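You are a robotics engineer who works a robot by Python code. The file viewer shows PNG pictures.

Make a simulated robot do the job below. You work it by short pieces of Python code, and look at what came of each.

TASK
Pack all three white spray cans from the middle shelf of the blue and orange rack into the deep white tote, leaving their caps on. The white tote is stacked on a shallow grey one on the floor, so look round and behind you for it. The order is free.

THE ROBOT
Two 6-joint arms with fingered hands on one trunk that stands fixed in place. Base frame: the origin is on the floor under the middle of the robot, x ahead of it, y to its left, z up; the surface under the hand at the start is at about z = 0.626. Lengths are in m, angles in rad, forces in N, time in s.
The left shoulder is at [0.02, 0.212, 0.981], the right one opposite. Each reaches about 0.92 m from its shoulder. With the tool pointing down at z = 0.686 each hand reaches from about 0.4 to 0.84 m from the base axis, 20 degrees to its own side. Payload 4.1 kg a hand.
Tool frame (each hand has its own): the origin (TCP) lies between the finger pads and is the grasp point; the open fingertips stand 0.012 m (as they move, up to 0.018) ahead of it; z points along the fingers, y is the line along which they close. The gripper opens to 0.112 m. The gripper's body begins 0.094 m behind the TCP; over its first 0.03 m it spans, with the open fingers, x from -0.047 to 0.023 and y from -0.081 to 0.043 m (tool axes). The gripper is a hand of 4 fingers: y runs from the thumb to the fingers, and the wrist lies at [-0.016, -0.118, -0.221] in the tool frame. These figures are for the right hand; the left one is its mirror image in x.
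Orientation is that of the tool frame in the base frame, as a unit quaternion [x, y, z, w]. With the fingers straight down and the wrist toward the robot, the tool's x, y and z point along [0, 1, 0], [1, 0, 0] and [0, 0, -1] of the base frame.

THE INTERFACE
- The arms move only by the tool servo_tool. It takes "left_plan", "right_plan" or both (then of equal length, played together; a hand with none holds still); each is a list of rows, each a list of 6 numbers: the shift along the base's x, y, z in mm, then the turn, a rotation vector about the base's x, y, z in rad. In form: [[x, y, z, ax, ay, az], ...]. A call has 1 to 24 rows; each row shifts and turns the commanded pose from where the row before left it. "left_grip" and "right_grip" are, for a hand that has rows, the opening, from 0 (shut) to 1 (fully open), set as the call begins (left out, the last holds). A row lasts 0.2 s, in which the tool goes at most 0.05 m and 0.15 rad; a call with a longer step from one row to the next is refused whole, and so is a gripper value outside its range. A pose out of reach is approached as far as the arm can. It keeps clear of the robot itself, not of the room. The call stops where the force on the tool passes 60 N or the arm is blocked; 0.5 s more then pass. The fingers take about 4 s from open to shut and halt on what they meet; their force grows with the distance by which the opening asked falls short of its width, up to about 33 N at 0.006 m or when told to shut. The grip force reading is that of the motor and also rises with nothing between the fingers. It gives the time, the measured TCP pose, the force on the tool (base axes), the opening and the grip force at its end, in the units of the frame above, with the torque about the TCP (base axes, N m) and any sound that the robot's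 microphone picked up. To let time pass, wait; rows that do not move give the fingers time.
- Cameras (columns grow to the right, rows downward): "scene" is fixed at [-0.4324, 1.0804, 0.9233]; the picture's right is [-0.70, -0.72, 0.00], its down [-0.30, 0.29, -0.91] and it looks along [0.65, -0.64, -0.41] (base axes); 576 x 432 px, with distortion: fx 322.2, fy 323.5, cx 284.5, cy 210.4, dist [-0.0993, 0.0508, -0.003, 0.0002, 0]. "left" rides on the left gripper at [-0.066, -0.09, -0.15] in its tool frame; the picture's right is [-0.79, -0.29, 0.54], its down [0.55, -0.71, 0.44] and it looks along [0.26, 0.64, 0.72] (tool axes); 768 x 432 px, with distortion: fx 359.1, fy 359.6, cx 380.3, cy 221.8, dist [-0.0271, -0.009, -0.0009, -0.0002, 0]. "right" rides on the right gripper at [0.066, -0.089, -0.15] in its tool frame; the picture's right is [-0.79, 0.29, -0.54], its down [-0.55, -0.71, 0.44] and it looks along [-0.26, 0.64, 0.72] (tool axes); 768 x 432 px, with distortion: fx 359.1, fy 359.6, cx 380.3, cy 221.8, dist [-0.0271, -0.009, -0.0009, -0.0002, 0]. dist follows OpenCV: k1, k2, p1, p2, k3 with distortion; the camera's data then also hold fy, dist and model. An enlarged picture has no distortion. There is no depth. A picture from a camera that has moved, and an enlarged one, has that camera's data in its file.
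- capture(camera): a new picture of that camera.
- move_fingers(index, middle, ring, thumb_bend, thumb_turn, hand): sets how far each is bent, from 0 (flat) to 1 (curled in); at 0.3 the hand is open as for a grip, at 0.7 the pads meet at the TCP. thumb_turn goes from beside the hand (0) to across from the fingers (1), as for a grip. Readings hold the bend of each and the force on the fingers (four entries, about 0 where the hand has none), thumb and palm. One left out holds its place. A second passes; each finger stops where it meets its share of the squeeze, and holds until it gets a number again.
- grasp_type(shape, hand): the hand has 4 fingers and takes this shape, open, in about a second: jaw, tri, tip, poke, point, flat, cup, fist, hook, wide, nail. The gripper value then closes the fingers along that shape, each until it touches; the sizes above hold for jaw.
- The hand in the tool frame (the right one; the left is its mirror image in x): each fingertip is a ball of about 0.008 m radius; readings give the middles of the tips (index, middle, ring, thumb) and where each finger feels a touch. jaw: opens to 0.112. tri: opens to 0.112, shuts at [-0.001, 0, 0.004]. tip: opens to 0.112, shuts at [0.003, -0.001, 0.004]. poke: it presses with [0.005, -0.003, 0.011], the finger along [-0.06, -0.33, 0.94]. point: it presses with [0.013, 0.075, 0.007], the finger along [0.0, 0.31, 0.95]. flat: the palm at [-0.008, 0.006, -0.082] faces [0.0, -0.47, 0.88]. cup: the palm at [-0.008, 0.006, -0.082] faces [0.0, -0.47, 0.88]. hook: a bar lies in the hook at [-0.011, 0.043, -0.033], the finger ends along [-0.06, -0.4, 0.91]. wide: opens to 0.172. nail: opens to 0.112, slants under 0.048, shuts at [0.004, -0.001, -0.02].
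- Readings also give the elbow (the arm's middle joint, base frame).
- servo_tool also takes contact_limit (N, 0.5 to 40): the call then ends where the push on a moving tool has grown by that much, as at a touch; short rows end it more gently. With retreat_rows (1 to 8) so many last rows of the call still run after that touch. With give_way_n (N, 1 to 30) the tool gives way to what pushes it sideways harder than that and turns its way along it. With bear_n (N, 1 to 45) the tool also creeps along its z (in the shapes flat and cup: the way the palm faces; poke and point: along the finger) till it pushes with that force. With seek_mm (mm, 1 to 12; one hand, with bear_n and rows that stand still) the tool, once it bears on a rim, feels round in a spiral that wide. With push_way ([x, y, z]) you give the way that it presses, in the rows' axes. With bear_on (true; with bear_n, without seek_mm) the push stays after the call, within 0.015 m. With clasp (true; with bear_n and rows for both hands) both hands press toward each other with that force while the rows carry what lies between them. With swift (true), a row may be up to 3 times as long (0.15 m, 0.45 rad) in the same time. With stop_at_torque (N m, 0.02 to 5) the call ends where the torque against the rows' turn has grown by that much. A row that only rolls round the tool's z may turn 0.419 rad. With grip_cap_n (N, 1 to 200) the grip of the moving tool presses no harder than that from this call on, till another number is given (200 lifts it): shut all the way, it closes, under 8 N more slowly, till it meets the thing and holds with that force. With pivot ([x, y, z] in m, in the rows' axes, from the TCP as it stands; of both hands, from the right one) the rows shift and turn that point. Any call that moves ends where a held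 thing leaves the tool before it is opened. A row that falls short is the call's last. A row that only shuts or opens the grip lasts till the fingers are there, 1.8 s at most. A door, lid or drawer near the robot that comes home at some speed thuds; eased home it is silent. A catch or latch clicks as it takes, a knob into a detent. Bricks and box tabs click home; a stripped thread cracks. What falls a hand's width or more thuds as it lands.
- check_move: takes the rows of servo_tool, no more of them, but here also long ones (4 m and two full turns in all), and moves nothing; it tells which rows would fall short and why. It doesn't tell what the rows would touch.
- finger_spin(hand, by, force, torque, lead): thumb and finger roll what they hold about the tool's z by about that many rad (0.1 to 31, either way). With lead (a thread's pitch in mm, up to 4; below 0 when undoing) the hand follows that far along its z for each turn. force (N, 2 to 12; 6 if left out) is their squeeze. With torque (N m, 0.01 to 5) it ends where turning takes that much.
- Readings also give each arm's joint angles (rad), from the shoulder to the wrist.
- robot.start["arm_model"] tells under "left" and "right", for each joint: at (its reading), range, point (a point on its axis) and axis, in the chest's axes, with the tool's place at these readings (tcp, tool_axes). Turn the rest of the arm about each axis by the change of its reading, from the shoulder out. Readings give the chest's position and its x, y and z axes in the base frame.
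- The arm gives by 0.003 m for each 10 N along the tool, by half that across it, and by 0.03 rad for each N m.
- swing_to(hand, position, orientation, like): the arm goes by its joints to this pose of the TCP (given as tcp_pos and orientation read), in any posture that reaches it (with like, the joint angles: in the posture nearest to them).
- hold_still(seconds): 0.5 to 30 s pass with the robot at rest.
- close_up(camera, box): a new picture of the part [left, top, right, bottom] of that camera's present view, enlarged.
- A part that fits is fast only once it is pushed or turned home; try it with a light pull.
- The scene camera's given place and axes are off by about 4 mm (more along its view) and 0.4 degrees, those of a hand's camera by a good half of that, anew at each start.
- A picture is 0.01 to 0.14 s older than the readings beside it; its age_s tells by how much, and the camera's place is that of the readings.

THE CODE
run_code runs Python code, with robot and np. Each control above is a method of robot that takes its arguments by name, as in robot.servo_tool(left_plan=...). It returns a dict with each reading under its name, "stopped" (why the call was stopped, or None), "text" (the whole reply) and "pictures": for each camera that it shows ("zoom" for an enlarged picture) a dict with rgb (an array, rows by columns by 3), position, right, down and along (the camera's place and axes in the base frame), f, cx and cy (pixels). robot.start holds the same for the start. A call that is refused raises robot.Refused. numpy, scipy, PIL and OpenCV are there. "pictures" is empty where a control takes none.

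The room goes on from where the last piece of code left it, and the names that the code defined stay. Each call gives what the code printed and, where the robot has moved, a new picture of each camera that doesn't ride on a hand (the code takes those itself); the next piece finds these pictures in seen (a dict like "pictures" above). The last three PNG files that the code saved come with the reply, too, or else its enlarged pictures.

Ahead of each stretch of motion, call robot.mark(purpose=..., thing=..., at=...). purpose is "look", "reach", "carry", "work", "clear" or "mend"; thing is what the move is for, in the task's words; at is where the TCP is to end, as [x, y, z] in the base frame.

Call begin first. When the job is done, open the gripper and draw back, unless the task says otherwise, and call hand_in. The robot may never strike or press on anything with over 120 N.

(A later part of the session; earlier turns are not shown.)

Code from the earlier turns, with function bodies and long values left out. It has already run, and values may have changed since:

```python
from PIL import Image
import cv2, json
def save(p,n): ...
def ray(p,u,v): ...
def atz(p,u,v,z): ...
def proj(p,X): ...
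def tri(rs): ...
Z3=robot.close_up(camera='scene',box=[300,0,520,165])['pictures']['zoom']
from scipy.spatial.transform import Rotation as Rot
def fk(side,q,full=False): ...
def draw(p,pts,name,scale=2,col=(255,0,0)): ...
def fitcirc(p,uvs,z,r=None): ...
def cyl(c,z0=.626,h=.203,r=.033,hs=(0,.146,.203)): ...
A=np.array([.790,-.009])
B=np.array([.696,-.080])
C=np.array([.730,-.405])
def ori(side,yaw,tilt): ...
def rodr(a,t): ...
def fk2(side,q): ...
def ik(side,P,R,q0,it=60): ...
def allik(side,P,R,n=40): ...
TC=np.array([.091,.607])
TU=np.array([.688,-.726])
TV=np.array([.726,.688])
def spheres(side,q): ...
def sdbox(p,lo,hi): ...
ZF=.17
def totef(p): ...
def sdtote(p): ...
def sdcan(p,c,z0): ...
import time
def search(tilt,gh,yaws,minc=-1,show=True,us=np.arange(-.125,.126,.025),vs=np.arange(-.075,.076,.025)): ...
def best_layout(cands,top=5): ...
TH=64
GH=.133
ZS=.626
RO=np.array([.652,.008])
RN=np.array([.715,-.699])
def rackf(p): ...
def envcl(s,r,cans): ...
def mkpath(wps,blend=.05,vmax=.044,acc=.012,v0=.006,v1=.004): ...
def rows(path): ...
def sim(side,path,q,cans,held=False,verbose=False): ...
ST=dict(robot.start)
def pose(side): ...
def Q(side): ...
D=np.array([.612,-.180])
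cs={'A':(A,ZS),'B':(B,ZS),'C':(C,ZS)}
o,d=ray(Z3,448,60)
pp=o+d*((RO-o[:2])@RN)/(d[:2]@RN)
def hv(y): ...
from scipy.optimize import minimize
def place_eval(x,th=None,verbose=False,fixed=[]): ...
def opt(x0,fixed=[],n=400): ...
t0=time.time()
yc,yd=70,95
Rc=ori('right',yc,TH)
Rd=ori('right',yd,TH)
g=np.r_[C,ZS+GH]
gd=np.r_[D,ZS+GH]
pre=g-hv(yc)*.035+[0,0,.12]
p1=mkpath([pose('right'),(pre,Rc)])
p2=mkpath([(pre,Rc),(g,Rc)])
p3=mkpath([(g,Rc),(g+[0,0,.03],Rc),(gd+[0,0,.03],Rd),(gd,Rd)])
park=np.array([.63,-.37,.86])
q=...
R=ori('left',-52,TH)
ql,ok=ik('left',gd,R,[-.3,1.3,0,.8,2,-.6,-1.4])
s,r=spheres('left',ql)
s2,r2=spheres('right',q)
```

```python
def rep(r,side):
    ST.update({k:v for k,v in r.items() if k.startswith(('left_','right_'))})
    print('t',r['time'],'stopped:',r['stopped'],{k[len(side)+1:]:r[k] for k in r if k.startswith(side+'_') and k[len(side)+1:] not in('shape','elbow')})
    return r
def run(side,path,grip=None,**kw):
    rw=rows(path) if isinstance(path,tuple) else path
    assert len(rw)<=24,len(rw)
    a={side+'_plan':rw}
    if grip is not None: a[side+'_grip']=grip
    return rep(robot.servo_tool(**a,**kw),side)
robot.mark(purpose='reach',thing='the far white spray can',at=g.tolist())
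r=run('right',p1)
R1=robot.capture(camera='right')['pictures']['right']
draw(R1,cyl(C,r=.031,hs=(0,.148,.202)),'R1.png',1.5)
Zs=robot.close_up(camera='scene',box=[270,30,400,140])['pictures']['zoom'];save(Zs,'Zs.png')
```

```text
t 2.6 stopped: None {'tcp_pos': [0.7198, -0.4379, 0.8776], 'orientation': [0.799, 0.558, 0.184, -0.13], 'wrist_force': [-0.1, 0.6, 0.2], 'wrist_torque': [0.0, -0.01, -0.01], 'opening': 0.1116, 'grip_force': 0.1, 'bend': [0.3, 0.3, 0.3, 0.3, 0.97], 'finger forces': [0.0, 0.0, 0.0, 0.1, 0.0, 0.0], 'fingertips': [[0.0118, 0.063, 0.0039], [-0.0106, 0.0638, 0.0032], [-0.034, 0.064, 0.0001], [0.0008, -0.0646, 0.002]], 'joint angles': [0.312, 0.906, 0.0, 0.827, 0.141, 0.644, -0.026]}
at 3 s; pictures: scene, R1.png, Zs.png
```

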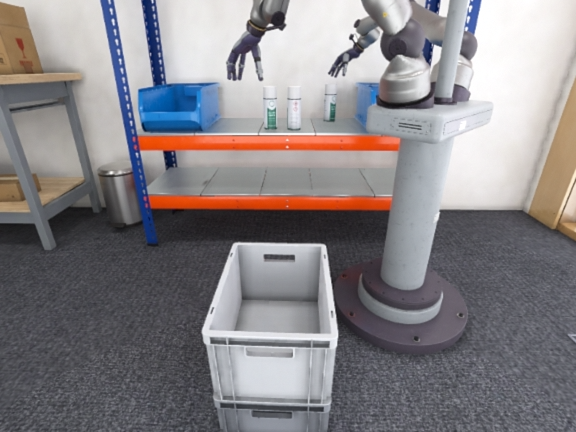

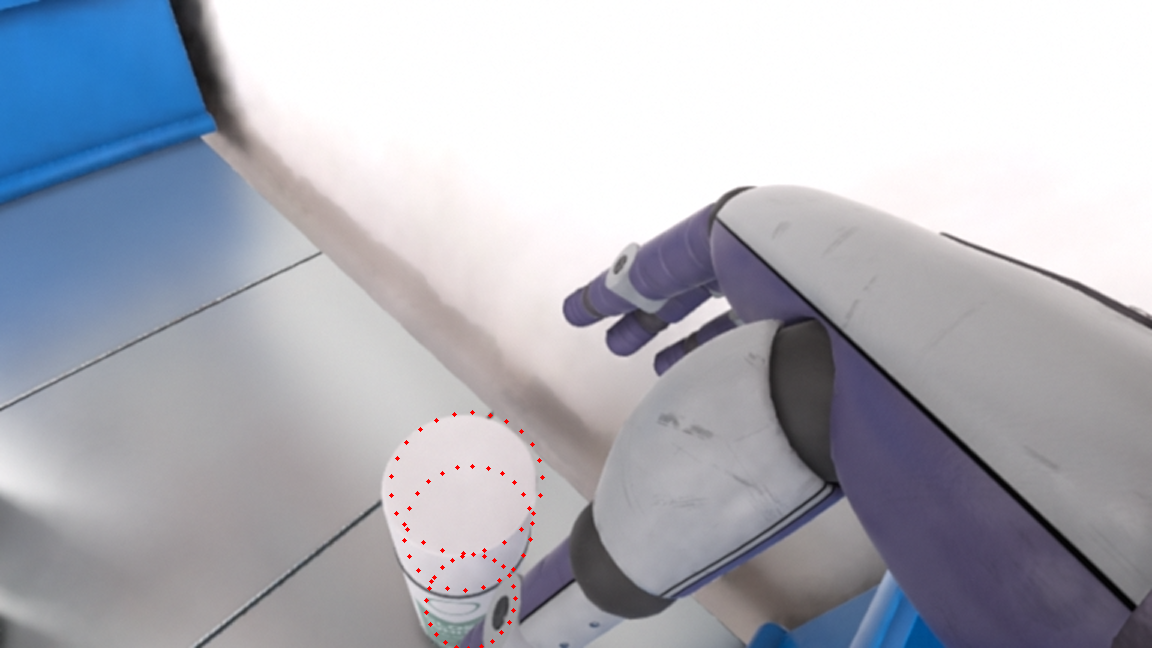

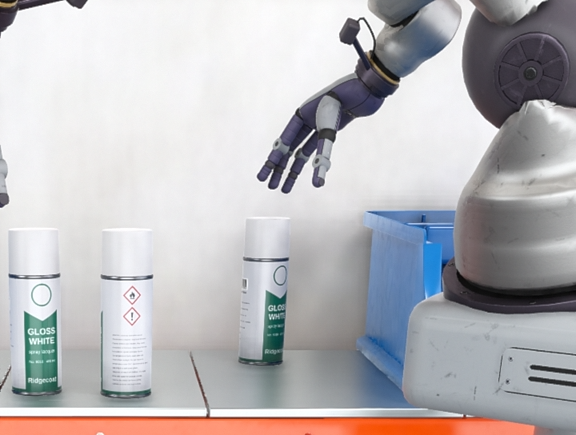

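```python
uv=np.array([(382,490),(400,443),(465,414),(520,440),(537,485),(510,540),(460,557),(405,537)])/1.5
for z in (.826,.829,.832): print(z,fitcirc(R1,uv,z))
C=fitcirc(R1,uv,.829)[0][:2]
assert np.linalg.norm(C-[.73,-.405])<.008
g=np.r_[C,ZS+GH+.001]
robot.mark(purpose='reach',thing='the far white spray can',at=g.tolist())
r=run('right',mkpath([pose('right'),(g,Rc)],acc=.007,v1=.003))
R2=robot.capture(camera='right')['pictures']['right']
draw(R2,cyl(C,r=.031,hs=(0,.148,.203)),'R2.png',1.5)
Zs=robot.close_up(camera='scene',box=[290,55,390,130])['pictures']['zoom'];save(Zs,'Zs.png')
```

```text
0.826 (array([ 0.7293, -0.4025,  0.0316]), np.float64(0.0007606742215387))
0.829 (array([ 0.728 , -0.4027,  0.0312]), np.float64(0.0007501044082411298))
0.832 (array([ 0.7266, -0.4028,  0.0307]), np.float64(0.0007395345949562544))
t 4.9 stopped: None {'tcp_pos': [0.7272, -0.4025, 0.7621], 'orientation': [0.799, 0.558, 0.185, -0.128], 'wrist_force': [0.5, -0.8, 0.6], 'wrist_torque': [0.03, -0.02, -0.02], 'opening': 0.1116, 'grip_force': 0.1, 'bend': [0.3, 0.3, 0.3, 0.3, 0.97], 'finger forces': [0.8, 0.0, 0.0, 0.0, 0.0, 0.0], 'fingertips': [[0.0118, 0.063, 0.0039], [-0.0106, 0.0638, 0.0032], [-0.034, 0.064, 0.0001], [0.0008, -0.0646, 0.002]], 'touch': [[0.0157, 0.0312, -0.0642], None, None, None], 'joint angles': [0.319, 1.049, 0.0, 0.934, 0.234, 0.4, -0.134]}
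at 5 s; pictures: scene, R2.png, Zs.png
```

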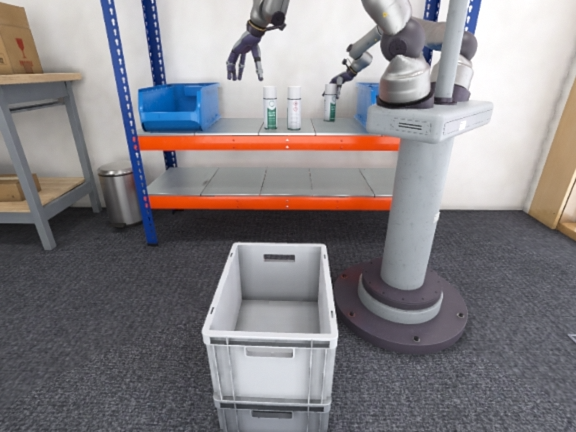

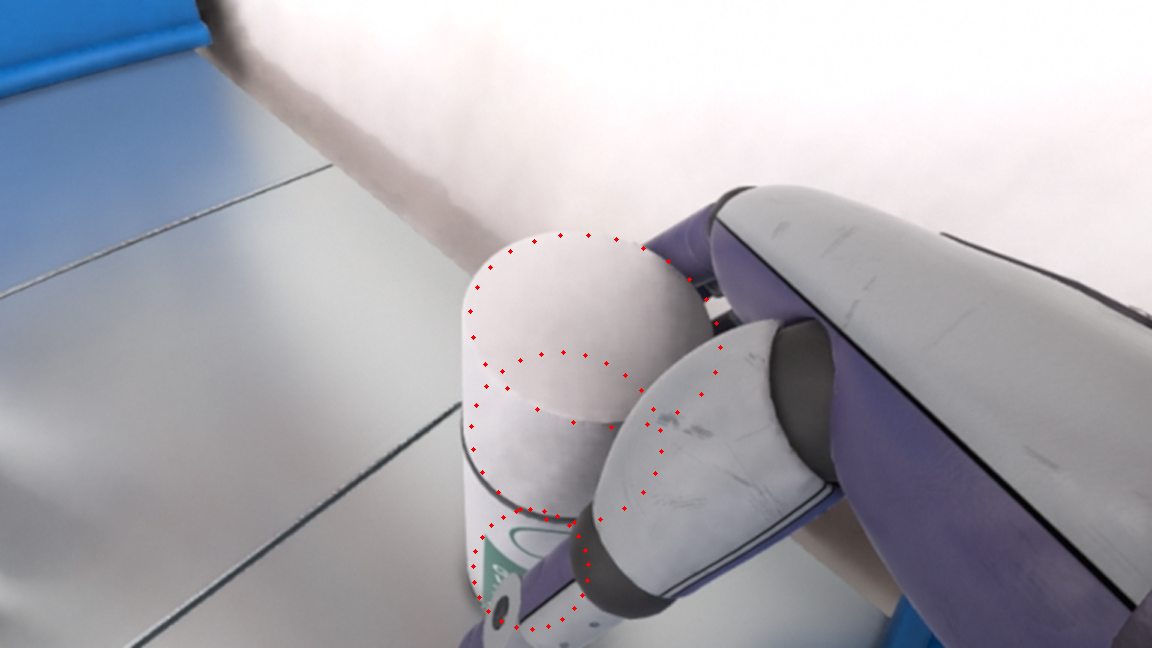

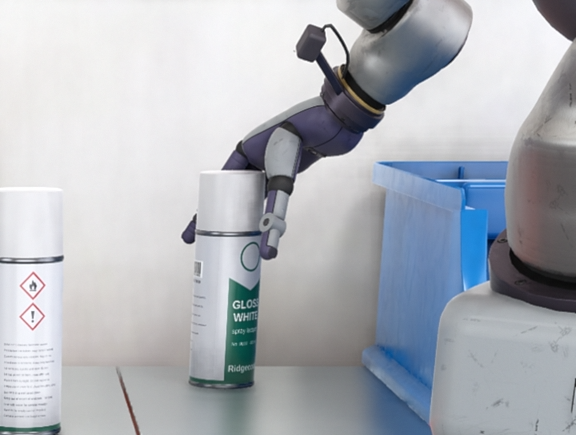

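```python
TH=60;GH=.138;YO=.004
Rc=ori('right',yc,TH);g=np.r_[C,ZS+GH]+YO*Rc[:,1]
robot.mark(purpose='reach',thing='the far white spray can',at=g.tolist())
rw=rows(mkpath([pose('right'),(g,Rc)],v0=.012,v1=.01))
r=run('right',rw+[[0]*6]*(12-len(rw)),grip=0,grip_cap_n=20)
print(r['text'])
R3=robot.capture(camera='right')['pictures']['right']
draw(R3,cyl(C,r=.031,hs=(0,.148,.203)),'R3.png',1.5)
Zs=robot.close_up(camera='scene',box=[290,55,390,130])['pictures']['zoom'];save(Zs,'Zs.png')
```

```text
t 7.6 stopped: None {'tcp_pos': [0.7309, -0.4036, 0.7628], 'orientation': [0.789, 0.557, 0.212, -0.149], 'wrist_force': [-1.1, -0.7, 0.4], 'mean force': [-0.01, 0.15, 0.15], 'wrist_torque': [-0.03, -0.05, 0.0], 'opening': 0.0687, 'grip_force': 20.2, 'bend': [0.41, 0.47, 0.45, 0.51, 1.0], 'finger forces': [1.8, 12.8, 0.0, 0.1, 14.8, 0.0], 'fingertips': [[0.0098, 0.0461, 0.007], [-0.0109, 0.0412, 0.0053], [-0.0317, 0.0427, 0.0], [0.0005, -0.0333, 0.0027]], 'touch': [[0.0112, 0.0378, -0.0199], [-0.0107, 0.0362, 0.0053], None, [0.0022, -0.0291, 0.0035]], 'joint angles': [0.349, 1.082, 0.0, 0.834, 0.375, 0.487, -0.237]}
time: 7.6
left_tcp_pos: [0.5336, 0.3223, 0.8817]
left_orientation: [0.688, 0.726, 0.0, 0.0]
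left_wrist_force: [0.4, 0.2, -1.1]
left_mean force: [-0.2, 0.06, 0.06]
left_wrist_torque: [0.01, 0.01, -0.01]
left_opening: 0.1114
left_grip_force: 0.0
left_shape: jaw
left_bend: [0.3, 0.3, 0.3, 0.3, 0.97]
left_finger forces: [0.0, 0.0, 0.1, 0.0, 0.0, 0.1]
left_fingertips: [[-0.0126, 0.063, 0.0039], [0.0112, 0.0641, 0.0038], [0.0341, 0.0641, -0.0003], [-0.0003, -0.0639, 0.0022]]
left_joint angles: [0.278, 0.365, 0.0, 2.154, -2.258, 0.168, 1.874]
left_elbow: [0.1823, 0.3678, 1.2774]
right_tcp_pos: [0.7309, -0.4036, 0.7628]
right_orientation: [0.789, 0.557, 0.212, -0.149]
right_wrist_force: [-1.1, -0.7, 0.4]
right_mean force: [-0.01, 0.15, 0.15]
right_wrist_torque: [-0.03, -0.05, 0.0]
right_opening: 0.0687
right_grip_force: 20.2
right_shape: jaw
right_bend: [0.41, 0.47, 0.45, 0.51, 1.0]
right_finger forces: [1.8, 12.8, 0.0, 0.1, 14.8, 0.0]
right_fingertips: [[0.0098, 0.0461, 0.007], [-0.0109, 0.0412, 0.0053], [-0.0317, 0.0427, 0.0], [0.0005, -0.0333, 0.0027]]
right_touch: [[0.0112, 0.0378, -0.0199], [-0.0107, 0.0362, 0.0053], -, [0.0022, -0.0291, 0.0035]]
right_joint angles: [0.349, 1.082, 0.0, 0.834, 0.375, 0.487, -0.237]
right_elbow: [0.3444, -0.3727, 1.0773]
right joints allow a turn about the tool's z of: [0.0, -0.524]
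chest position: [-0.0001, 0.0005, 0.9807]
chest axes: [[1.0, 0.0, 0.0], [0.0, 1.0, 0.0], [0.0, 0.0, 1.0]]
at 8 s; pictures: scene, R3.png, Zs.png
```

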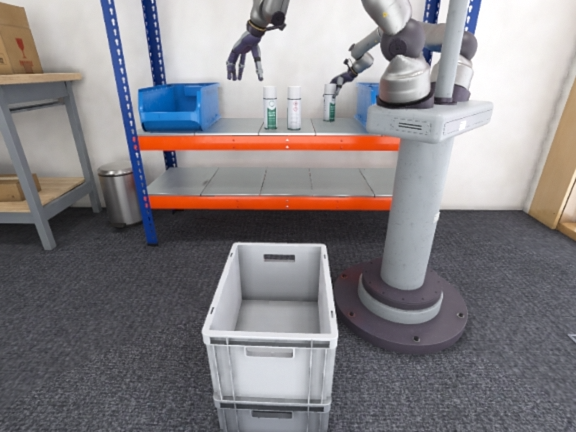

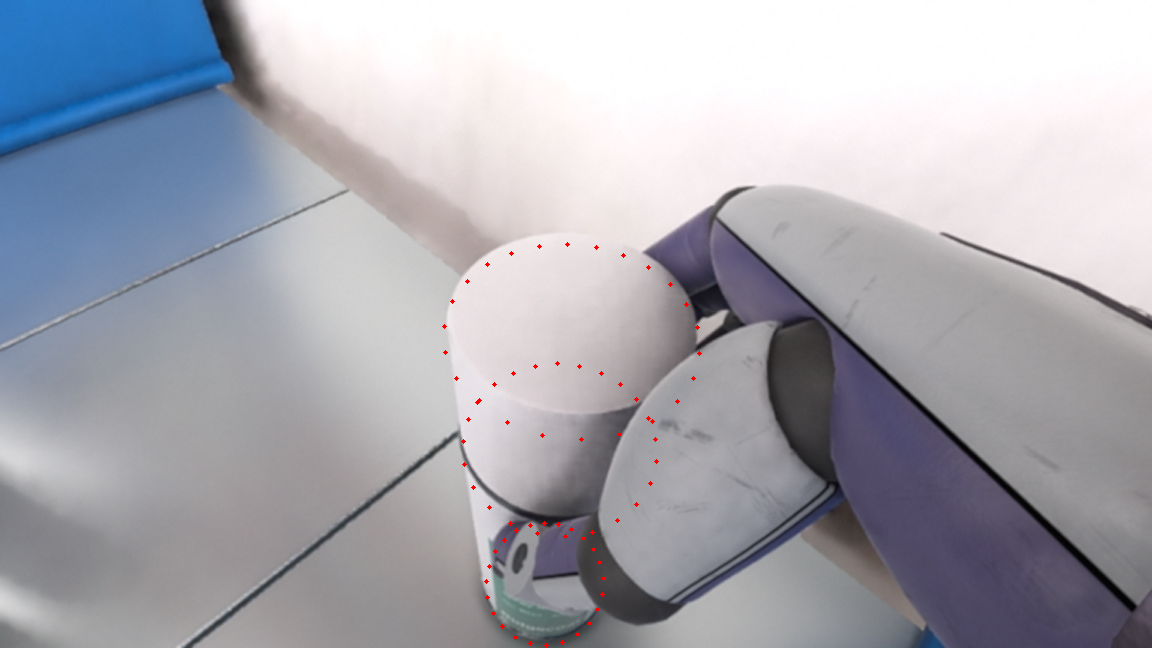

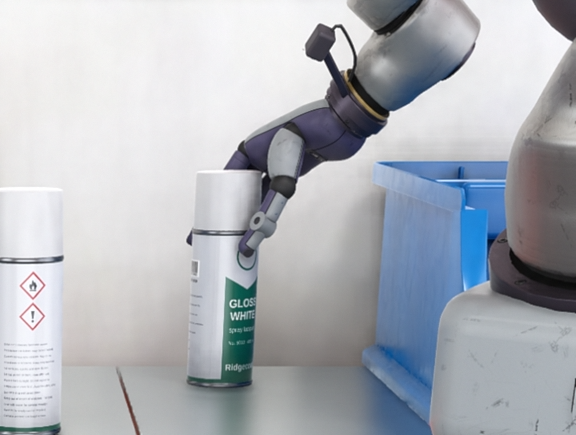

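```python
P0,R0_=pose('right');zg=P0[2];Rd=Rot.from_rotvec([0,0,np.radians(yd-yc-5)]).as_matrix()@R0_
gd=np.r_[D,zg]
p3=mkpath([(P0,R0_),(P0+[0,0,.03],R0_),(gd+[0,0,.03],Rd),(gd+[0,0,.009],Rd)],blend=.03,vmax=.032,acc=.007,v0=.004,v1=.003)
sim('right',p3,Q('right'),{k:cs[k] for k in 'AB'},True)
robot.mark(purpose='carry',thing='the far white spray can, to where the left hand reaches it',at=gd.tolist())
r=run('right',p3)
R4=robot.capture(camera='right')['pictures']['right']
draw(R4,cyl(D,z0=ZS+.009,r=.031,hs=(0,.148,.203)),'R4.png',1.5)
Zs=robot.close_up(camera='scene',box=[265,60,375,142])['pictures']['zoom'];draw(Zs,np.vstack([cyl(D,z0=ZS+.009),cyl(B)]),'Zs.png')
```

```text
rows 14 maxstep [0.03 0.04 0.   0.11 0.07 0.04 0.09] min|q6| 0.26 end [ 0.14  0.84  0.    1.54  1.03  0.26 -1.03]
   {'top': 8, 'binR': 21, 'B': 48, 'held-shelf': -1, 'held-B': 64}
t 11.1 stopped: stopped in row 14 (right hand): the held thing left the tool; the commanded pose is now the measured one {'tcp_pos': [0.6123, -0.1819, 0.7725], 'orientation': [0.681, 0.685, 0.181, -0.183], 'wrist_force': [-0.2, 0.1, 0.0], 'wrist_torque': [0.0, -0.01, 0.02], 'opening': 0.0442, 'grip_force': 0.0, 'bend': [0.43, 0.61, 0.5, 0.62, 1.0], 'finger forces': [0.0, 0.0, 0.0, 0.1, 0.0, 0.1], 'fingertips': [[0.01, 0.0438, 0.0049], [-0.0113, 0.0213, 0.0027], [-0.0315, 0.036, -0.0001], [0.0005, -0.0129, -0.0001]], 'joint angles': [0.134, 0.836, 0.0, 1.536, 1.019, 0.258, -1.012]}
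at 12 s; pictures: scene, R4.png, Zs.png
```

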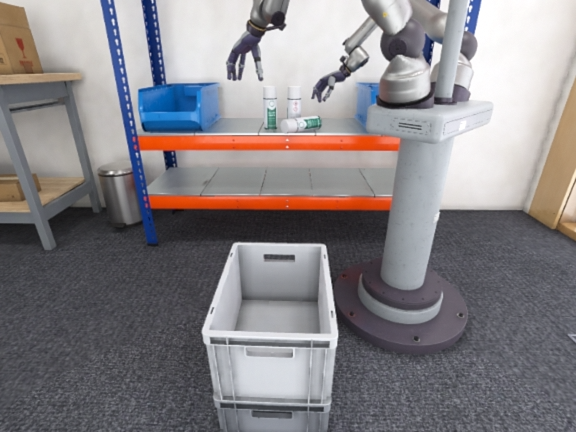

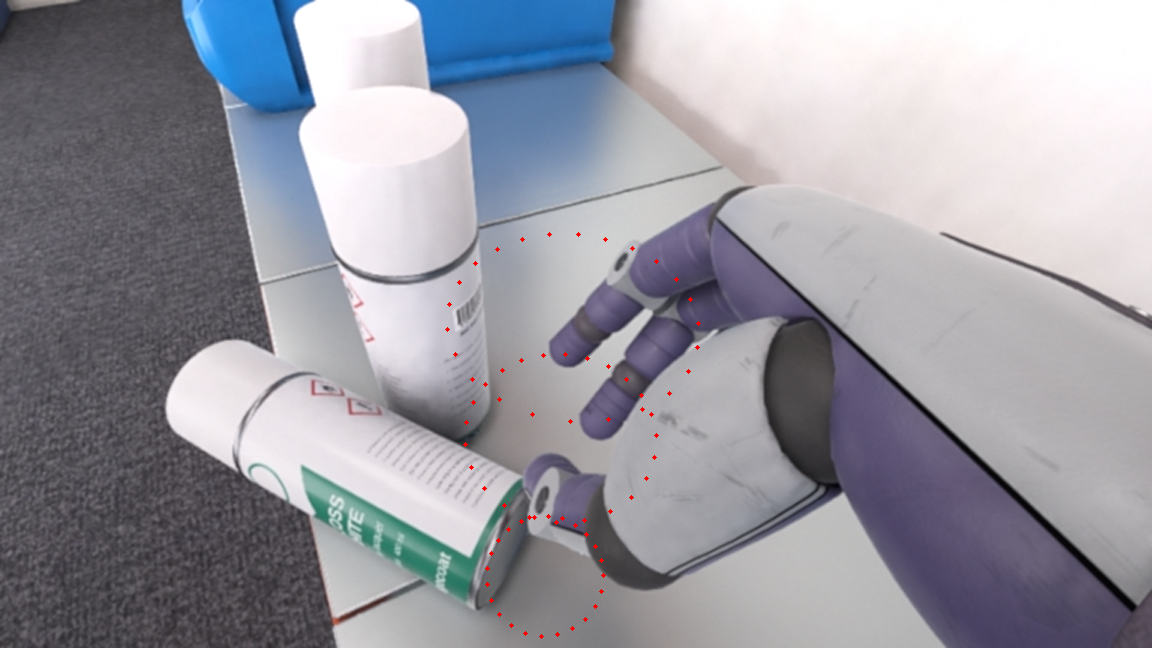

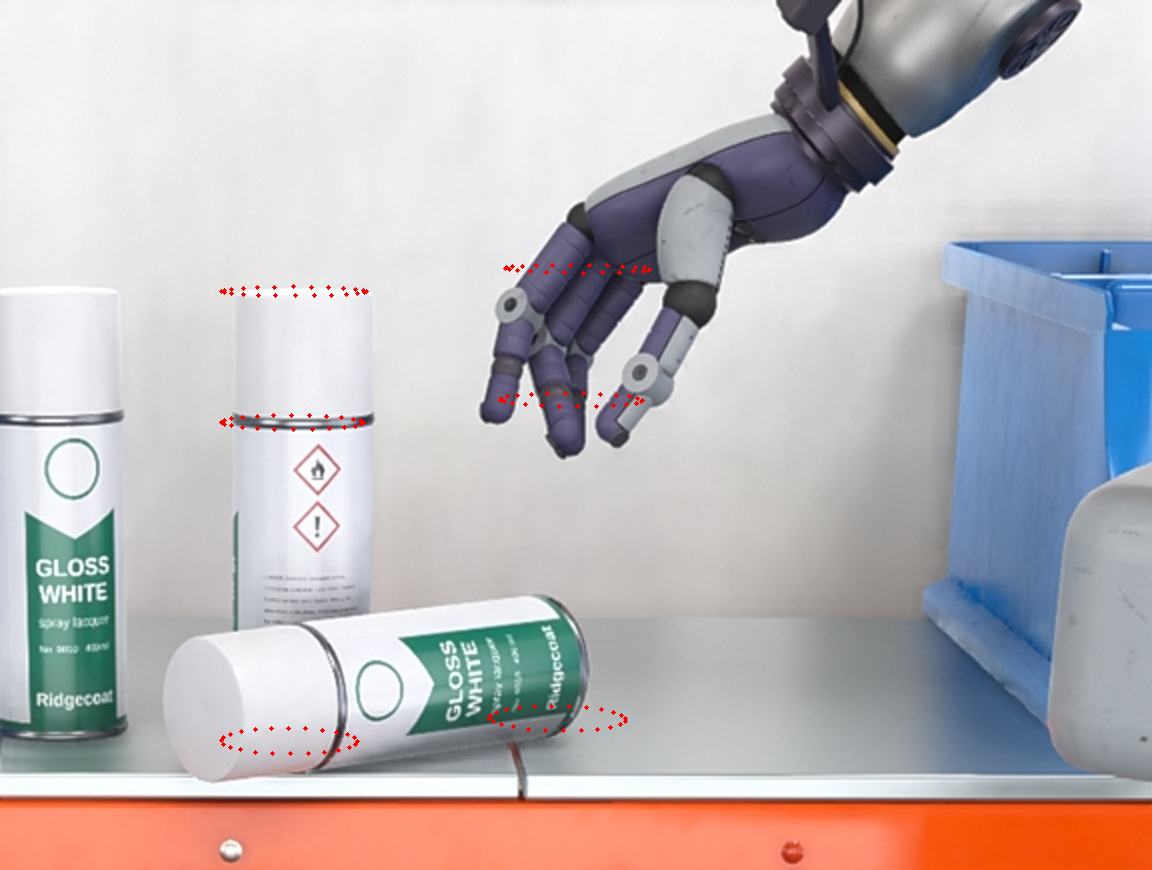

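```python
print(r['text'][-900:])
a=robot.close_up(camera='right',box=[90,200,400,420]);Z7=a['pictures']['zoom'];print(a.get('time'));save(Z7,'Z7.png')
L1=robot.capture(camera='left')['pictures']['left'];save(L1,'L1.png')
uv=np.array([(448,320),(480,262),(570,233),(660,258),(697,320),(640,400),(580,413),(495,390)])/1.5
top=fitcirc(R3,uv,.828);print('top',top)
ch=fitcirc(R3,np.array([(463,450),(490,493),(540,515),(580,513)])/1.5,.774,.033);print('chime',ch)
bs=fitcirc(R3,np.array([(490,608),(515,632),(548,640),(585,627)])/1.5,.627,.033);print('base',bs)
Pg=np.array([0.7309,-0.4036,0.7628])
for c in (top[0][:2],ch[0],bs[0]):
    d=np.r_[c-Pg[:2],0];print('h',d@hv(70),'y',d@Rc[:,1])
```

```text
154, -2.258, 0.168, 1.874]
left_elbow: [0.1823, 0.3678, 1.2774]
right_tcp_pos: [0.6123, -0.1819, 0.7725]
right_orientation: [0.681, 0.685, 0.181, -0.183]
right_wrist_force: [-0.2, 0.1, 0.0]
right_wrist_torque: [0.0, -0.01, 0.02]
right_opening: 0.0442
right_grip_force: 0.0
right_shape: jaw
right_bend: [0.43, 0.61, 0.5, 0.62, 1.0]
right_finger forces: [0.0, 0.0, 0.0, 0.1, 0.0, 0.1]
right_fingertips: [[0.01, 0.0438, 0.0049], [-0.0113, 0.0213, 0.0027], [-0.0315, 0.036, -0.0001], [0.0005, -0.0129, -0.0001]]
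right_joint angles: [0.134, 0.836, 0.0, 1.536, 1.019, 0.258, -1.012]
right_elbow: [0.3195, -0.3295, 1.176]
right joints allow a turn about the tool's z of: [0.0, -1.571]
chest position: [-0.0001, 0.0005, 0.9807]
chest axes: [[1.0, 0.0, 0.0], [0.0, 1.0, 0.0], [0.0, 0.0, 1.0]]
heard: thud
stopped in row 14 (right hand): the held thing left the tool; the commanded pose is now the measured one
None
top (array([ 0.7347, -0.4039,  0.0311]), np.float64(0.0011011784349491231))
chime (array([ 0.7358, -0.4026]), np.float64(0.000433174511217653))
base (array([ 0.7313, -0.4033]), np.float64(0.0004876994068863938))
h 0.0010099901083173322 y 0.003663199939284481
h 0.002569794694204967 y 0.004255901317765074
h 0.0003999147635478918 y 0.00030638435116844457
at 13 s; pictures: Z7.png, L1.png
```

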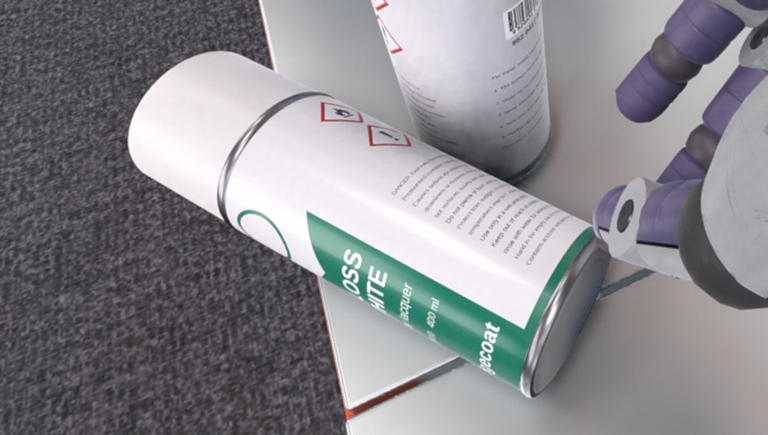

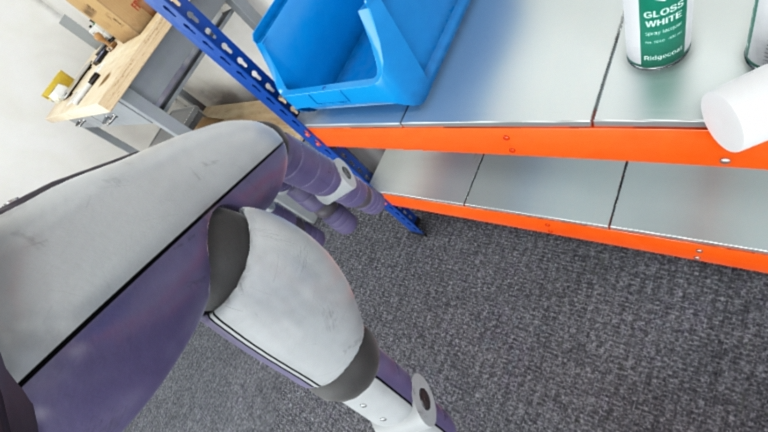

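```python
R5=robot.capture(camera='right')['pictures']['right']
im=np.hstack([R4['rgb'][200:432,90:400],R5['rgb'][200:432,90:400]])
Image.fromarray(cv2.resize(im,None,fx=2,fy=2)).save('cmp.png',compress_level=1)
```

```text
at 13 s; pictures: cmp.png
```

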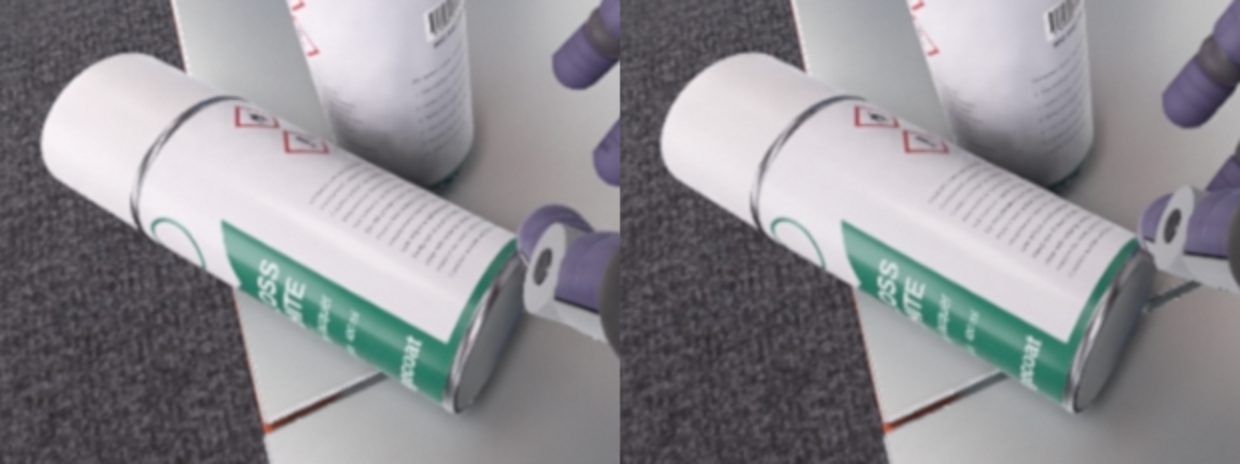

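```python
def lying(base,az,z=ZS+.033,hs=((0,.033),(.147,.033),(.2,.031)),n=24):
    a=hv(az);s=np.cross([0,0,1],a);t=np.linspace(0,2*np.pi,n,endpoint=False)
    return np.vstack([np.r_[base,z]+k*a+r*(np.cos(t)[:,None]*s+np.sin(t)[:,None]*[0,0,1]) for k,r in hs])
obs=[(Z7,0,[(527,392),(535,335),(560,275),(590,237)]),(Z7,1,[(222,205),(235,155),(275,110),(315,95)]),(Z7,2,[(128,140),(145,100),(185,64),(220,52)]),
     (Zs,0,np.array([(550,597),(583,640),(585,690),(565,732)])/2),(Zs,1,np.array([(302,624),(335,665),(342,720),(322,765)])/2),(Zs,2,np.array([(163,690),(175,648),(185,760),(215,780)])/2)]
def res(x):
    out=[]
    for p,k,uvs in obs:
        c=proj(p,lying(x[:2],x[2],n=360)[k*360:(k+1)*360]);dist=np.linalg.norm(np.r_[x[:2],.66]-p['position'])
        out+=[np.linalg.norm(c-uv,axis=1).min()*dist/p['f']*(1 if p is Z7 else .3) for uv in np.array(uvs,float)]
    return np.array(out)
s=minimize(lambda x:(res([x[0],x[1],x[2]*500])**2).sum()*1e6,[.635,-.15,100/500],method='Nelder-Mead')
CB=s.x[:2];CAZ=s.x[2]*500;print(CB,CAZ,res([*CB,CAZ]).round(4))
print('mid',CB+.09*hv(CAZ)[:2],rackf(np.array([np.r_[CB,0]+.09*hv(CAZ)])),'gap to B',abs(np.cross(hv(CAZ),np.r_[B-CB,0])[2])-.066)
print('edge',rackf(np.array([atz(Z7,265,30,ZS),atz(Z7,345,400,ZS)])))
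draw(R5,np.vstack([lying(CB,CAZ),cyl(B,r=.031,hs=(0,.148,.202)),cyl(A,r=.031,hs=(.202,))]),'o1.png',1.5)

def gframe(side,a,h,th):
    t=np.radians(th);z=np.cos(t)*h-np.sin(t)*a;x=np.cos(t)*a+np.sin(t)*h
    if side=='left': x=-x
    return np.stack([x,np.cross(z,x),z],1)
def lie_pose(c,az,rho,th,hc=-.012,lift=None):
    a=hv(az);y0=np.cross([0,0,1],a);ro=np.radians(rho)
    h=np.array([0,0,-1.])*np.cos(ro)-y0*np.sin(ro)
    R=gframe('left',a,h,th);P=np.r_[c,0]-hc*h
    tips=np.array([[-.01,.047,.007],[.011,.047,.006],[.032,.047,.001],[0,-.047,.004]])
    low=max(.033,-(P+tips@R.T)[:,2].min()+.009)
    return P+[0,0,ZF+low],R,low-.033
t0=time.time()
for th in (0,15):
  for az in (43,-137,-47):
    print('theta',th,'az',az)
    for (u,v) in ([(u,0) for u in (.125,.1,.07,.04,.01,-.02,-.05,-.08)] if az!=-47 else [(.05,v) for v in (.075,.04,0,-.04,-.075)]):
        row=[]
        for rho in (-10,0,10,20,30,40,50):
            P,R,dz=lie_pose(TC+u*TU+v*TV,az,rho,th);best=None
            for q0 in ([1.4,1.85,0,.9,0,-.6,0],[1.4,1.85,0,.9,1.5,-.6,-1.5],[1.4,1.85,0,.9,-1.5,-.6,1.5],[1.4,1.85,0,.9,0,.3,0],[1.4,1.85,0,.9,0,.4,2.8],[1.4,1.85,0,.9,0,.4,-2.8]):
                q,ok=ik('left',P-[0,0,.006],R,q0,25)
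                if ok:
                    q,ok=ik('left',P,R,q);s_,r_=spheres('left',q);cl=(sdtote(s_)-r_).min()
                    if best is None or cl>best[0]+.002: best=(cl,q)
            row.append('%3d(%4.1f,%4.1f)'%(best[0]*1000,best[1][4],best[1][5]) if best else '      --      ')
        print('%6.3f %6.3f'%(u,v),*row)
print(time.time()-t0)
```

```text
[ 0.6116 -0.1593] 81.43104706778442 [0.0002 0.003  0.0047 0.0032 0.0021 0.0024 0.0021 0.0015 0.0005 0.002
 0.0019 0.0004 0.0013 0.0016 0.0012 0.0007 0.0015 0.0019 0.0017 0.0008
 0.0016 0.0002 0.0026 0.0001]
mid [ 0.625  -0.0703] [[ 0.0355 -0.0749  0.    ]] gap to B 0.005634178683181237
edge [[ 0.0017  0.0896  0.626 ]
 [-0.0024 -0.1276  0.626 ]]
theta 0 az 43
 0.125  0.000       --             --       -43( 1.6,-0.6)  -8( 1.7,-0.4)  -5( 2.2,-0.2)       --         1( 0.2, 0.4)
 0.100  0.000       --             --       -18( 1.6,-0.6)  15( 1.8,-0.4)  19( 2.3,-0.2)       --        26( 0.2, 0.5)
 0.070  0.000       --             --         0( 1.7,-0.5)  36( 1.9,-0.3)  36( 2.5,-0.2)  36(-0.3, 0.2)       --      
 0.040  0.000       --             --        23( 1.7,-0.5)  36( 2.0,-0.3)  36( 2.7,-0.2)  36(-0.1, 0.3)       --      
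 0.010  0.000       --             --        36( 1.8,-0.5)  36( 2.2,-0.3)  36( 2.8,-0.3)       --             --      
-0.020  0.000       --             --             --        36( 2.4,-0.3)  36(-1.4, 0.1)       --             --      
-0.050  0.000       --             --        25(-2.1, 0.4)  36(-1.9, 0.2)       --             --             --      
-0.080  0.000       --             --             --             --             --             --             --      
theta 0 az -137
 0.125  0.000       --             --             --       -19(-2.6,-0.3) -21(-0.5, 0.1) -26(-2.4, 0.2) -43(-2.2, 0.4)
 0.100  0.000       --             --             --         2(-2.7,-0.4)   0(-0.9, 0.0)  -5(-2.3, 0.2) -28(-2.2, 0.4)
 0.070  0.000       --             --             --             --        30(-0.1, 0.3)  24(-2.3, 0.2)  -2(-2.2, 0.4)
 0.040  0.000       --             --             --             --        36(-0.0, 0.4)  36(-2.1, 0.1)  26(-2.2, 0.3)
 0.010  0.000       --             --             --             --             --        36(-1.8, 0.1)  35(-2.1, 0.3)
-0.020  0.000       --             --             --             --             --        36(-0.7, 0.2)  35(-2.0, 0.3)
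-0.050  0.000       --             --             --             --             --             --        35(-1.8, 0.2)
-0.080  0.000       --             --             --             --             --             --             --      
theta 0 az -47
 0.050  0.075       --             --             --             --             --             --             --      
 0.050  0.040       --         7(-0.6,-0.6)  14(-0.6,-0.4)  12(-0.6,-0.1)       --             --             --      
 0.050  0.000       --       -27(-0.6,-0.7)  14(-0.5,-0.5)  36(-0.4,-0.2)  36(-0.4, 0.1)       --             --      
 0.050 -0.040       --       -39(-0.6,-0.8) -11(-0.5,-0.6)  25(-0.3,-0.3)       --        32(-0.7, 0.2)       --      
 0.050 -0.075       --       -39(-0.6,-0.9) -43(-0.5,-0.7)  -8(-0.3,-0.4)  -5( 0.0,-0.1)  -2(-2.2, 0.1)   1(-0.5, 0.5)
theta 15 az 43
 0.125  0.000       --             --       -44(-1.5, 0.7) -17( 2.3,-0.7)  -5( 2.5,-0.6)  -3(-0.4, 0.5)       --      
 0.100  0.000       --             --       -19(-1.5, 0.7)  -3(-1.5, 0.5)  -3( 2.6,-0.6)       --             --      
 0.070  0.000       --             --             --        -3(-1.4, 0.5)  -3(-0.9, 0.4)       --             --      
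 0.040  0.000       --             --             --        -3(-1.3, 0.5)       --             --             --      
 0.010  0.000       --             --             --             --             --             --             --      
-0.020  0.000       --             --             --             --             --             --             --      
-0.050  0.000       --             --             --             --             --             --             --      
-0.080  0.000       --             --             --             --             --             --             --      
theta 15 az -137
 0.125  0.000       --             --       -20(-1.7,-0.5) -20(-0.9,-0.3) -21(-0.3,-0.3) -27( 0.5,-0.3) -42(-2.8, 0.6)
 0.100  0.000       --             --        -2(-1.9,-0.5)  -3(-1.1,-0.3)  -3(-0.4,-0.3)  -9( 0.4,-0.2) -27(-2.9, 0.5)
 0.070  0.000       --             --             --        -3(-1.3,-0.3)  -3(-0.5,-0.3)  -3( 0.3,-0.2)       --      
 0.040  0.000       --             --             --        -3(-1.6,-0.3)  -3(-0.7,-0.2)  -3( 0.3,-0.2)       --      
 0.010  0.000       --             --             --        -3(-2.0,-0.4)  -3(-0.9,-0.2)  -3( 0.1,-0.1)  -3( 1.0,-0.2)
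-0.020  0.000       --             --             --             --        -3(-1.3,-0.2)  -3(-0.1,-0.1)  -3( 1.5,-0.1)
-0.050  0.000       --             --             --             --        -3(-1.8,-0.3)  -3(-0.4,-0.1)  -3( 2.3,-0.0)
-0.080  0.000       --             --             --             --             --        -3(-0.9,-0.1)       --      
theta 15 az -47
 0.050  0.075       --             --             --             --             --             --             --      
 0.050  0.040       --        -2(-0.1,-0.7)  -2( 0.2,-0.4)  -3( 1.8,-0.1)       --             --             --      
 0.050  0.000       --       -30(-0.1,-0.8)  -2( 0.1,-0.6)  -3( 0.5,-0.3)       --        -3(-1.7, 0.3)       --      
 0.050 -0.040       --       -40(-0.2,-0.9) -12(-0.0,-0.7)  -3( 0.3,-0.5)  -3( 1.4,-0.2)       --        -3(-1.1, 0.4)
 0.050 -0.075       --       -40(-0.2,-1.0) -44(-0.1,-0.8) -17( 0.2,-0.6)  -5( 0.8,-0.3)  -3( 2.0,-0.3)  -3(-1.6, 0.4)
7.345329284667969
at 13 s; pictures: o1.png
```

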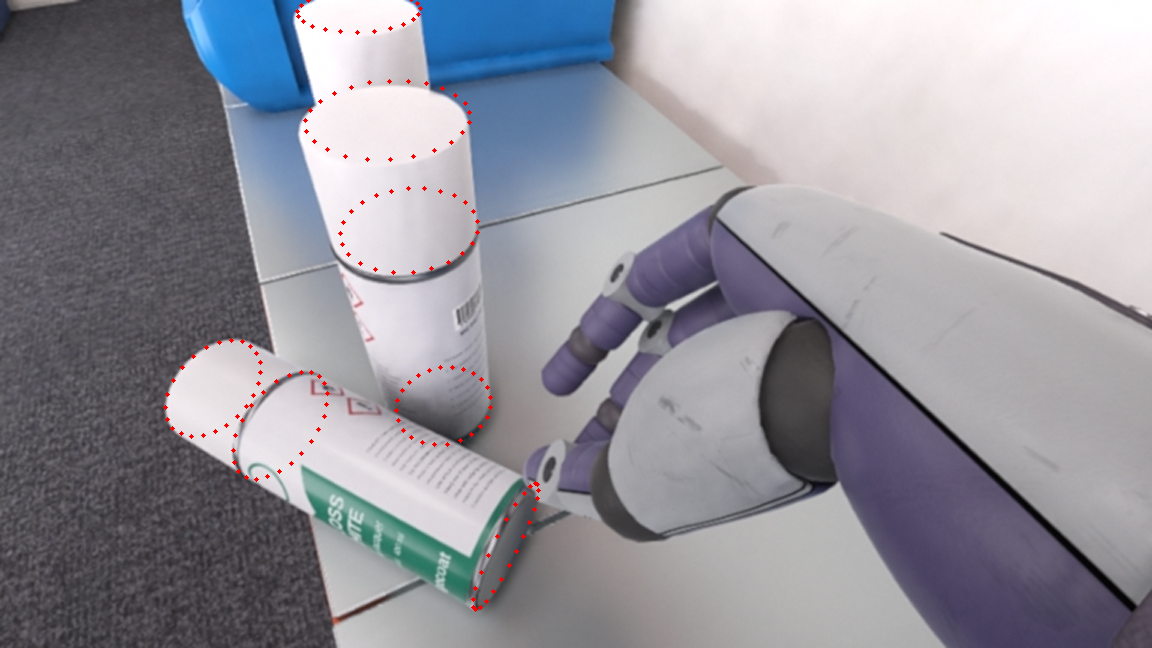

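```python
def up_pose(c,z0,yaw,th,gh,hc): return np.r_[c,z0+gh]-hc*hv(yaw),ori('left',yaw,th)
def lay_eval(x,th,gh,hc=-.006,verbose=False,fixed=[],lie=True):
    prev=list(fixed);sc=[];x=np.array(x);n=2-len(fixed)
    for u,v,yaw in x[:3*n].reshape(-1,3):
        yaw*=500;c=TC+u*TU+v*TV;P,R=up_pose(c,ZF,yaw,th,gh,hc)
        q,ok=ik('left',P,R,[1.3,1.9,0,.9,(yaw-25)/50,-.9,.7],20)
        if not ok: return -1
        q2,ok2=ik('left',P-[0,0,.010],R,q,15)
        s,r=spheres('left',q)
        a=min((sdtote(s)-r).min(),.185-abs(u)-.033,.135-abs(v)-.033)
        b=min([(sdcan(s,p,ZF)-r).min() for p in prev]+[1]);g=min([np.linalg.norm(c-p)-.066 for p in prev]+[1])
        sc+=[a,b+.005,g+.010,1 if ok2 else -.01];prev.append(c)
        if verbose: print('  ',np.round([u,v],3),round(yaw),c,'tote %.3f (sph %d) hand-can %.3f gap %.3f'%(a,(sdtote(s)-r).argmin(),b,g),q.round(2),ok2)
    if lie:
        u,v,az,rho=x[3*n:];az*=500;rho*=500;c=TC+u*TU+v*TV
        P,R,dz=lie_pose(c,az,rho,0)
        q,ok=ik('left',P,R,[1.3,1.85,0,.8,(az+30)/38,-.4,0],25)
        if not ok: return -1
        q2,ok2=ik('left',P-[0,0,.006],R,q,15);s,r=spheres('left',q)
        cp=lying(c-.1*hv(az)[:2],az,ZF+.033,hs=[(k,.033) for k in np.linspace(0,.2,6)],n=4)
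        a=min((sdtote(s)-r).min(),sdtote(cp).min());b=min([(sdcan(s,p,ZF)-r).min() for p in prev]);g=min(sdcan(cp,p,ZF).min() for p in prev)
        sc+=[a,b,g,1 if ok2 else -.01,abs(q[5])*.1]
        if verbose: print('  lying',np.round([u,v],3),round(az),round(rho),c,'tote %.3f hand-can %.3f gap %.3f drop %.3f'%(a,b,g,dz),q.round(2),ok2)
    sc=np.array(sc);return sc.min()+.05*np.minimum(sc,.04).sum()
def opt2(x0,th,gh,n=500,**kw):
    rng=np.random.default_rng(1);x=np.array(x0,float);x[np.abs(x)>1]/=500;f=lay_eval(x,th,gh,**kw)
    for k in range(n):
        y=x+rng.normal(size=len(x))*.007*(rng.random(len(x))<.35);g=lay_eval(y,th,gh,**kw)
        if g>=f: x,f=y,g
    print(th,gh,f);lay_eval(x,th,gh,verbose=True,**kw);return x
t0=time.time()
for th in (45,50):
    opt2([-.105,.01,92,-.04,.07,55,.075,0,43,19],th,.12)
    opt2([-.08,.075,65,-.09,-.005,85,.07,0,43,19],th,.12)
    opt2([-.08,.075,65,-.09,-.005,85,.06,-.01,-40,18],th,.12)
print(time.time()-t0)
```

```text
45 0.12 0.040356172075592216
   [-0.111 -0.025] 100 [-0.0037  0.6699] tote 0.018 (sph 12) hand-can 1.000 gap 1.000 [ 1.32  1.98  0.    0.41  1.5  -0.97  0.51] True
   [-0.022  0.084] 49 [0.1365 0.6805] tote 0.018 (sph 26) hand-can 0.015 gap 0.075 [ 1.23  1.92  0.    0.84  0.5  -0.98  0.88] True
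  lying [ 0.086 -0.005] 46 20 [0.1465 0.5409] tote 0.027 hand-can 0.043 gap 0.039 drop 0.010 [ 1.29  1.89  0.    0.67  1.8  -0.37 -0.79] True
45 0.12 0.04741988404272282
   [-0.087  0.077] 57 [0.0868 0.7235] tote 0.025 (sph 15) hand-can 1.000 gap 1.000 [ 1.31  1.94  0.    0.64  0.63 -0.83  0.78] True
   [-0.079 -0.011] 80 [0.0288 0.6569] tote 0.025 (sph 14) hand-can 0.023 gap 0.022 [ 1.28  1.92  0.    0.76  1.03 -0.98  0.84] True
  lying [0.076 0.006] 41 18 [0.1477 0.5564] tote 0.027 hand-can 0.040 gap 0.088 drop 0.008 [ 1.29  1.91  0.    0.6   1.79 -0.38 -0.88] True
45 0.12 0.04231300884605964
   [-0.09  0.08] 57 [0.0872 0.7268] tote 0.022 (sph 15) hand-can 1.000 gap 1.000 [ 1.31  1.94  0.    0.63  0.63 -0.82  0.77] True
   [-0.095 -0.017] 86 [0.0135 0.6643] tote 0.021 (sph 14) hand-can 0.016 gap 0.031 [ 1.3   1.93  0.    0.67  1.16 -0.96  0.75] True
  lying [ 0.063 -0.035] -47 18 [0.1093 0.5374] tote 0.021 hand-can 0.073 gap 0.027 drop 0.008 [ 1.35  1.85  0.    1.06 -0.31 -0.4  -0.32] True
50 0.12 0.04102122514531645
   [-0.107 -0.026] 105 [-0.0013  0.6668] tote 0.019 (sph 12) hand-can 1.000 gap 1.000 [ 1.33  1.95  0.    0.36  1.7  -0.98  0.34] True
   [-0.017  0.081] 56 [0.1384 0.675 ] tote 0.021 (sph 15) hand-can 0.016 gap 0.074 [ 1.18  1.88  0.    0.82  0.77 -0.91  0.73] True
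  lying [ 0.086 -0.011] 42 18 [0.1423 0.5365] tote 0.022 hand-can 0.040 gap 0.040 drop 0.009 [ 1.27  1.89  0.    0.7   1.65 -0.38 -0.69] True
50 0.12 0.0506537043779927
   [-0.086  0.071] 62 [0.083  0.7185] tote 0.028 (sph 15) hand-can 1.000 gap 1.000 [ 1.29  1.89  0.    0.66  0.84 -0.79  0.63] True
   [-0.062 -0.011] 84 [0.04   0.6443] tote 0.028 (sph 14) hand-can 0.028 gap 0.020 [ 1.25  1.88  0.    0.79  1.19 -0.95  0.73] True
  lying [0.081 0.001] 50 19 [0.1475 0.5491] tote 0.029 hand-can 0.029 gap 0.079 drop 0.010 [ 1.3   1.9   0.    0.62  1.91 -0.39 -0.85] True
50 0.12 0.04407849724752247
   [-0.087  0.08 ] 49 [0.0888 0.7251] tote 0.022 (sph 2) hand-can 1.000 gap 1.000 [ 1.34  1.88  0.    0.76  0.48 -0.8   0.77] True
   [-0.097 -0.016] 77 [0.0126 0.6669] tote 0.022 (sph 14) hand-can 0.021 gap 0.030 [ 1.33  1.86  0.    0.83  0.97 -0.91  0.78] True
  lying [ 0.063 -0.032] -47 18 [0.1107 0.5393] tote 0.022 hand-can 0.074 gap 0.029 drop 0.008 [ 1.35  1.85  0.    1.05 -0.31 -0.4  -0.32] True
15.164531230926514
at 13 s; pictures: none, as the robot has not moved
```

```python
TH=45;GH=.12;HC=-.007
def sdlying(p):
    a=hv(CAZ);d=p-np.r_[CB,ZS+.033];t=d@a;rad=np.linalg.norm(d-t[:,None]*a,axis=1)
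    e=np.c_[rad-.033,np.abs(t-.1)-.1];return np.linalg.norm(np.maximum(e,0),axis=1)+np.minimum(e.max(1),0)
_envcl=envcl
def envcl(s,r,cans):
    o=_envcl(s,r,{k:v for k,v in cans.items() if v is not None})
    if 'lying' in cans: o['lying']=(sdlying(s)-r).min()
    return o
cs={'A':(A,ZS),'B':(B,ZS),'lying':None}
pr=mkpath([pose('right'),(np.array([.62,-.40,.88]),ori('right',88,64))])
qpark=sim('right',pr,Q('right'),cs)
gA,RA=up_pose(A,ZS,-46,TH,GH,HC);preA=gA-hv(-46)*.095+[0,0,.04]
qpre,ok=ik('left',preA,RA,[-.25,1.2,0,1.1,1.3,-.4,-.5]);print(preA,qpre,ok)
for t in np.linspace(0,1,11):
    q=Q('left')*(1-t)+qpre*t;P,R,_,_=fk2('left',q);s,r_=spheres('left',q);e=envcl(s,r_,cs);k=min(e,key=e.get)
    print(P,R[:,2],R[:,1],k,round(e[k],3))
sim('left',mkpath([(preA,RA),(gA,RA)]),qpre,cs)
for P,R in (up_pose(B,ZS,-40,TH,GH,HC),(np.array([.625,-.07,.65]),gframe('left',-hv(CAZ),np.array([0,0,-1.]),0))):
    print([q.round(2).tolist() for q in allik('left',P,R)])
    ql,ok=ik('left',P,R,[-.3,1.3,0,.8,2,-.6,-1.4])
    s,r_=spheres('left',ql);s2,r2=spheres('right',qpark);print('arm gap',(np.linalg.norm(s[:,None]-s2[None],axis=2)-r_[:,None]-r2[None]).min())
```

```text
rows 10 maxstep [0.04 0.04 0.   0.08 0.11 0.08 0.09] min|q6| 0.26 end [ 0.37  0.69  0.    1.19  0.45  0.7  -0.57]
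   {'top': -5, 'binR': 44, 'postR': 69, 'B': 50, 'lying': 76}
[0.7289 0.0543 0.786 ] [-0.2467  1.0942  0.      1.3477  1.04   -0.4825 -0.0981] True
[0.5335 0.3232 0.8813] [-0.0008  0.0007 -1.    ] [ 0.9985  0.0551 -0.0008] lying 0.323
[0.5599 0.3009 0.8745] [-0.0269 -0.121  -0.9923] [ 0.9964  0.076  -0.0363] lying 0.299
[0.5879 0.2733 0.87  ] [-0.0227 -0.248  -0.9685] [ 0.9948  0.0906 -0.0465] A 0.271
[0.6171 0.243  0.8676] [ 0.0112 -0.369  -0.9294] [ 0.9932  0.1115 -0.0323] A 0.231
[0.6467 0.2125 0.8663] [ 0.0714 -0.4733 -0.878 ] [ 0.9887  0.1497 -0.0002] A 0.194
[0.6752 0.1835 0.8643] [ 0.152  -0.5521 -0.8198] [0.9767 0.211  0.0389] A 0.161
[0.7005 0.1568 0.8597] [ 0.2442 -0.5993 -0.7624] [0.9526 0.2952 0.0731] A 0.134
[0.7206 0.1323 0.8507] [ 0.3372 -0.6126 -0.7149] [0.9137 0.3959 0.0917] A 0.112
[0.7333 0.1086 0.8356] [ 0.4181 -0.5951 -0.6864] [0.8597 0.5033 0.0873] A 0.09
[0.7365 0.0835 0.8138] [ 0.4735 -0.5557 -0.6834] [0.7934 0.6061 0.0568] A 0.066
[0.7287 0.0543 0.786 ] [ 0.4911 -0.5085 -0.7073] [0.7193 0.6947 0.0001] A 0.05
 rows 7 maxstep [0.   0.08 0.   0.16 0.16 0.02 0.18] min|q6| 0.41 end [-0.24  1.39  0.    0.77  1.61 -0.41 -0.73]
   {'A': 9, 'B': 13}
[[-0.38, 1.3, 0.0, 1.56, -2.28, 0.85, -2.77], [-0.48, 1.33, 0.0, 1.12, 1.35, -0.7, -0.17]]
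arm gap 0.2432562106023134
[[-0.31, 1.31, 0.0, 1.56, -2.23, 0.48, 2.22], [-0.35, 1.35, 0.0, 1.12, 1.83, -0.41, -1.89]]
arm gap 0.24336364321633724
at 13 s; pictures: none, as the robot has not moved
```

```python
robot.mark(purpose='clear',thing='the shelf, for the left hand',at=[.62,-.39,.875])
pr=mkpath([pose('right'),(np.array([.62,-.39,.875]),ori('right',88,64))])
r=run('right',pr,grip=1)
robot.mark(purpose='reach',thing='the left white spray can',at=gA.tolist())
r=rep(robot.swing_to(hand='left',position=preA.tolist(),orientation=Rot.from_matrix(RA).as_quat().tolist(),like=qpre.tolist()),'left')
L2=robot.capture(camera='left')['pictures']['left']
draw(L2,np.vstack([cyl(A,r=.033,hs=(0,.147)),cyl(A,r=.031,hs=(.202,)),cyl(B,r=.031,hs=(.202,)),lying(CB,CAZ)]),'L2.png',1.5)
```

```text
t 15.0 stopped: None {'tcp_pos': [0.6209, -0.3887, 0.8738], 'orientation': [0.701, 0.676, 0.164, -0.155], 'wrist_force': [0.1, 0.9, 0.6], 'wrist_torque': [0.02, 0.02, 0.04], 'opening': 0.1069, 'grip_force': 0.0, 'bend': [0.3, 0.3, 0.3, 0.34, 0.97], 'finger forces': [0.0, 0.0, 0.0, 0.0, 0.1, 0.1], 'fingertips': [[0.0118, 0.0636, 0.0043], [-0.0105, 0.0645, 0.005], [-0.0339, 0.064, 0.0007], [-0.0003, -0.0639, 0.0029]], 'joint angles': [0.36, 0.688, 0.0, 1.229, 0.466, 0.663, -0.579]}
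t 19.4 stopped: None {'tcp_pos': [0.7295, 0.0534, 0.7848], 'orientation': [0.362, 0.851, -0.15, 0.351], 'wrist_force': [0.3, -0.3, 0.0], 'wrist_torque': [-0.01, 0.03, -0.01], 'opening': 0.1117, 'grip_force': 0.0, 'bend': [0.3, 0.3, 0.3, 0.3, 0.97], 'finger forces': [0.0, 0.1, 0.0, 0.0, 0.0, 0.0], 'fingertips': [[-0.0126, 0.063, 0.0039], [0.0112, 0.0641, 0.0038], [0.0341, 0.0641, -0.0003], [-0.0003, -0.0639, 0.0022]], 'joint angles': [-0.246, 1.094, 0.0, 1.344, 1.044, -0.48, -0.106]}
at 19 s; pictures: scene, L2.png
```

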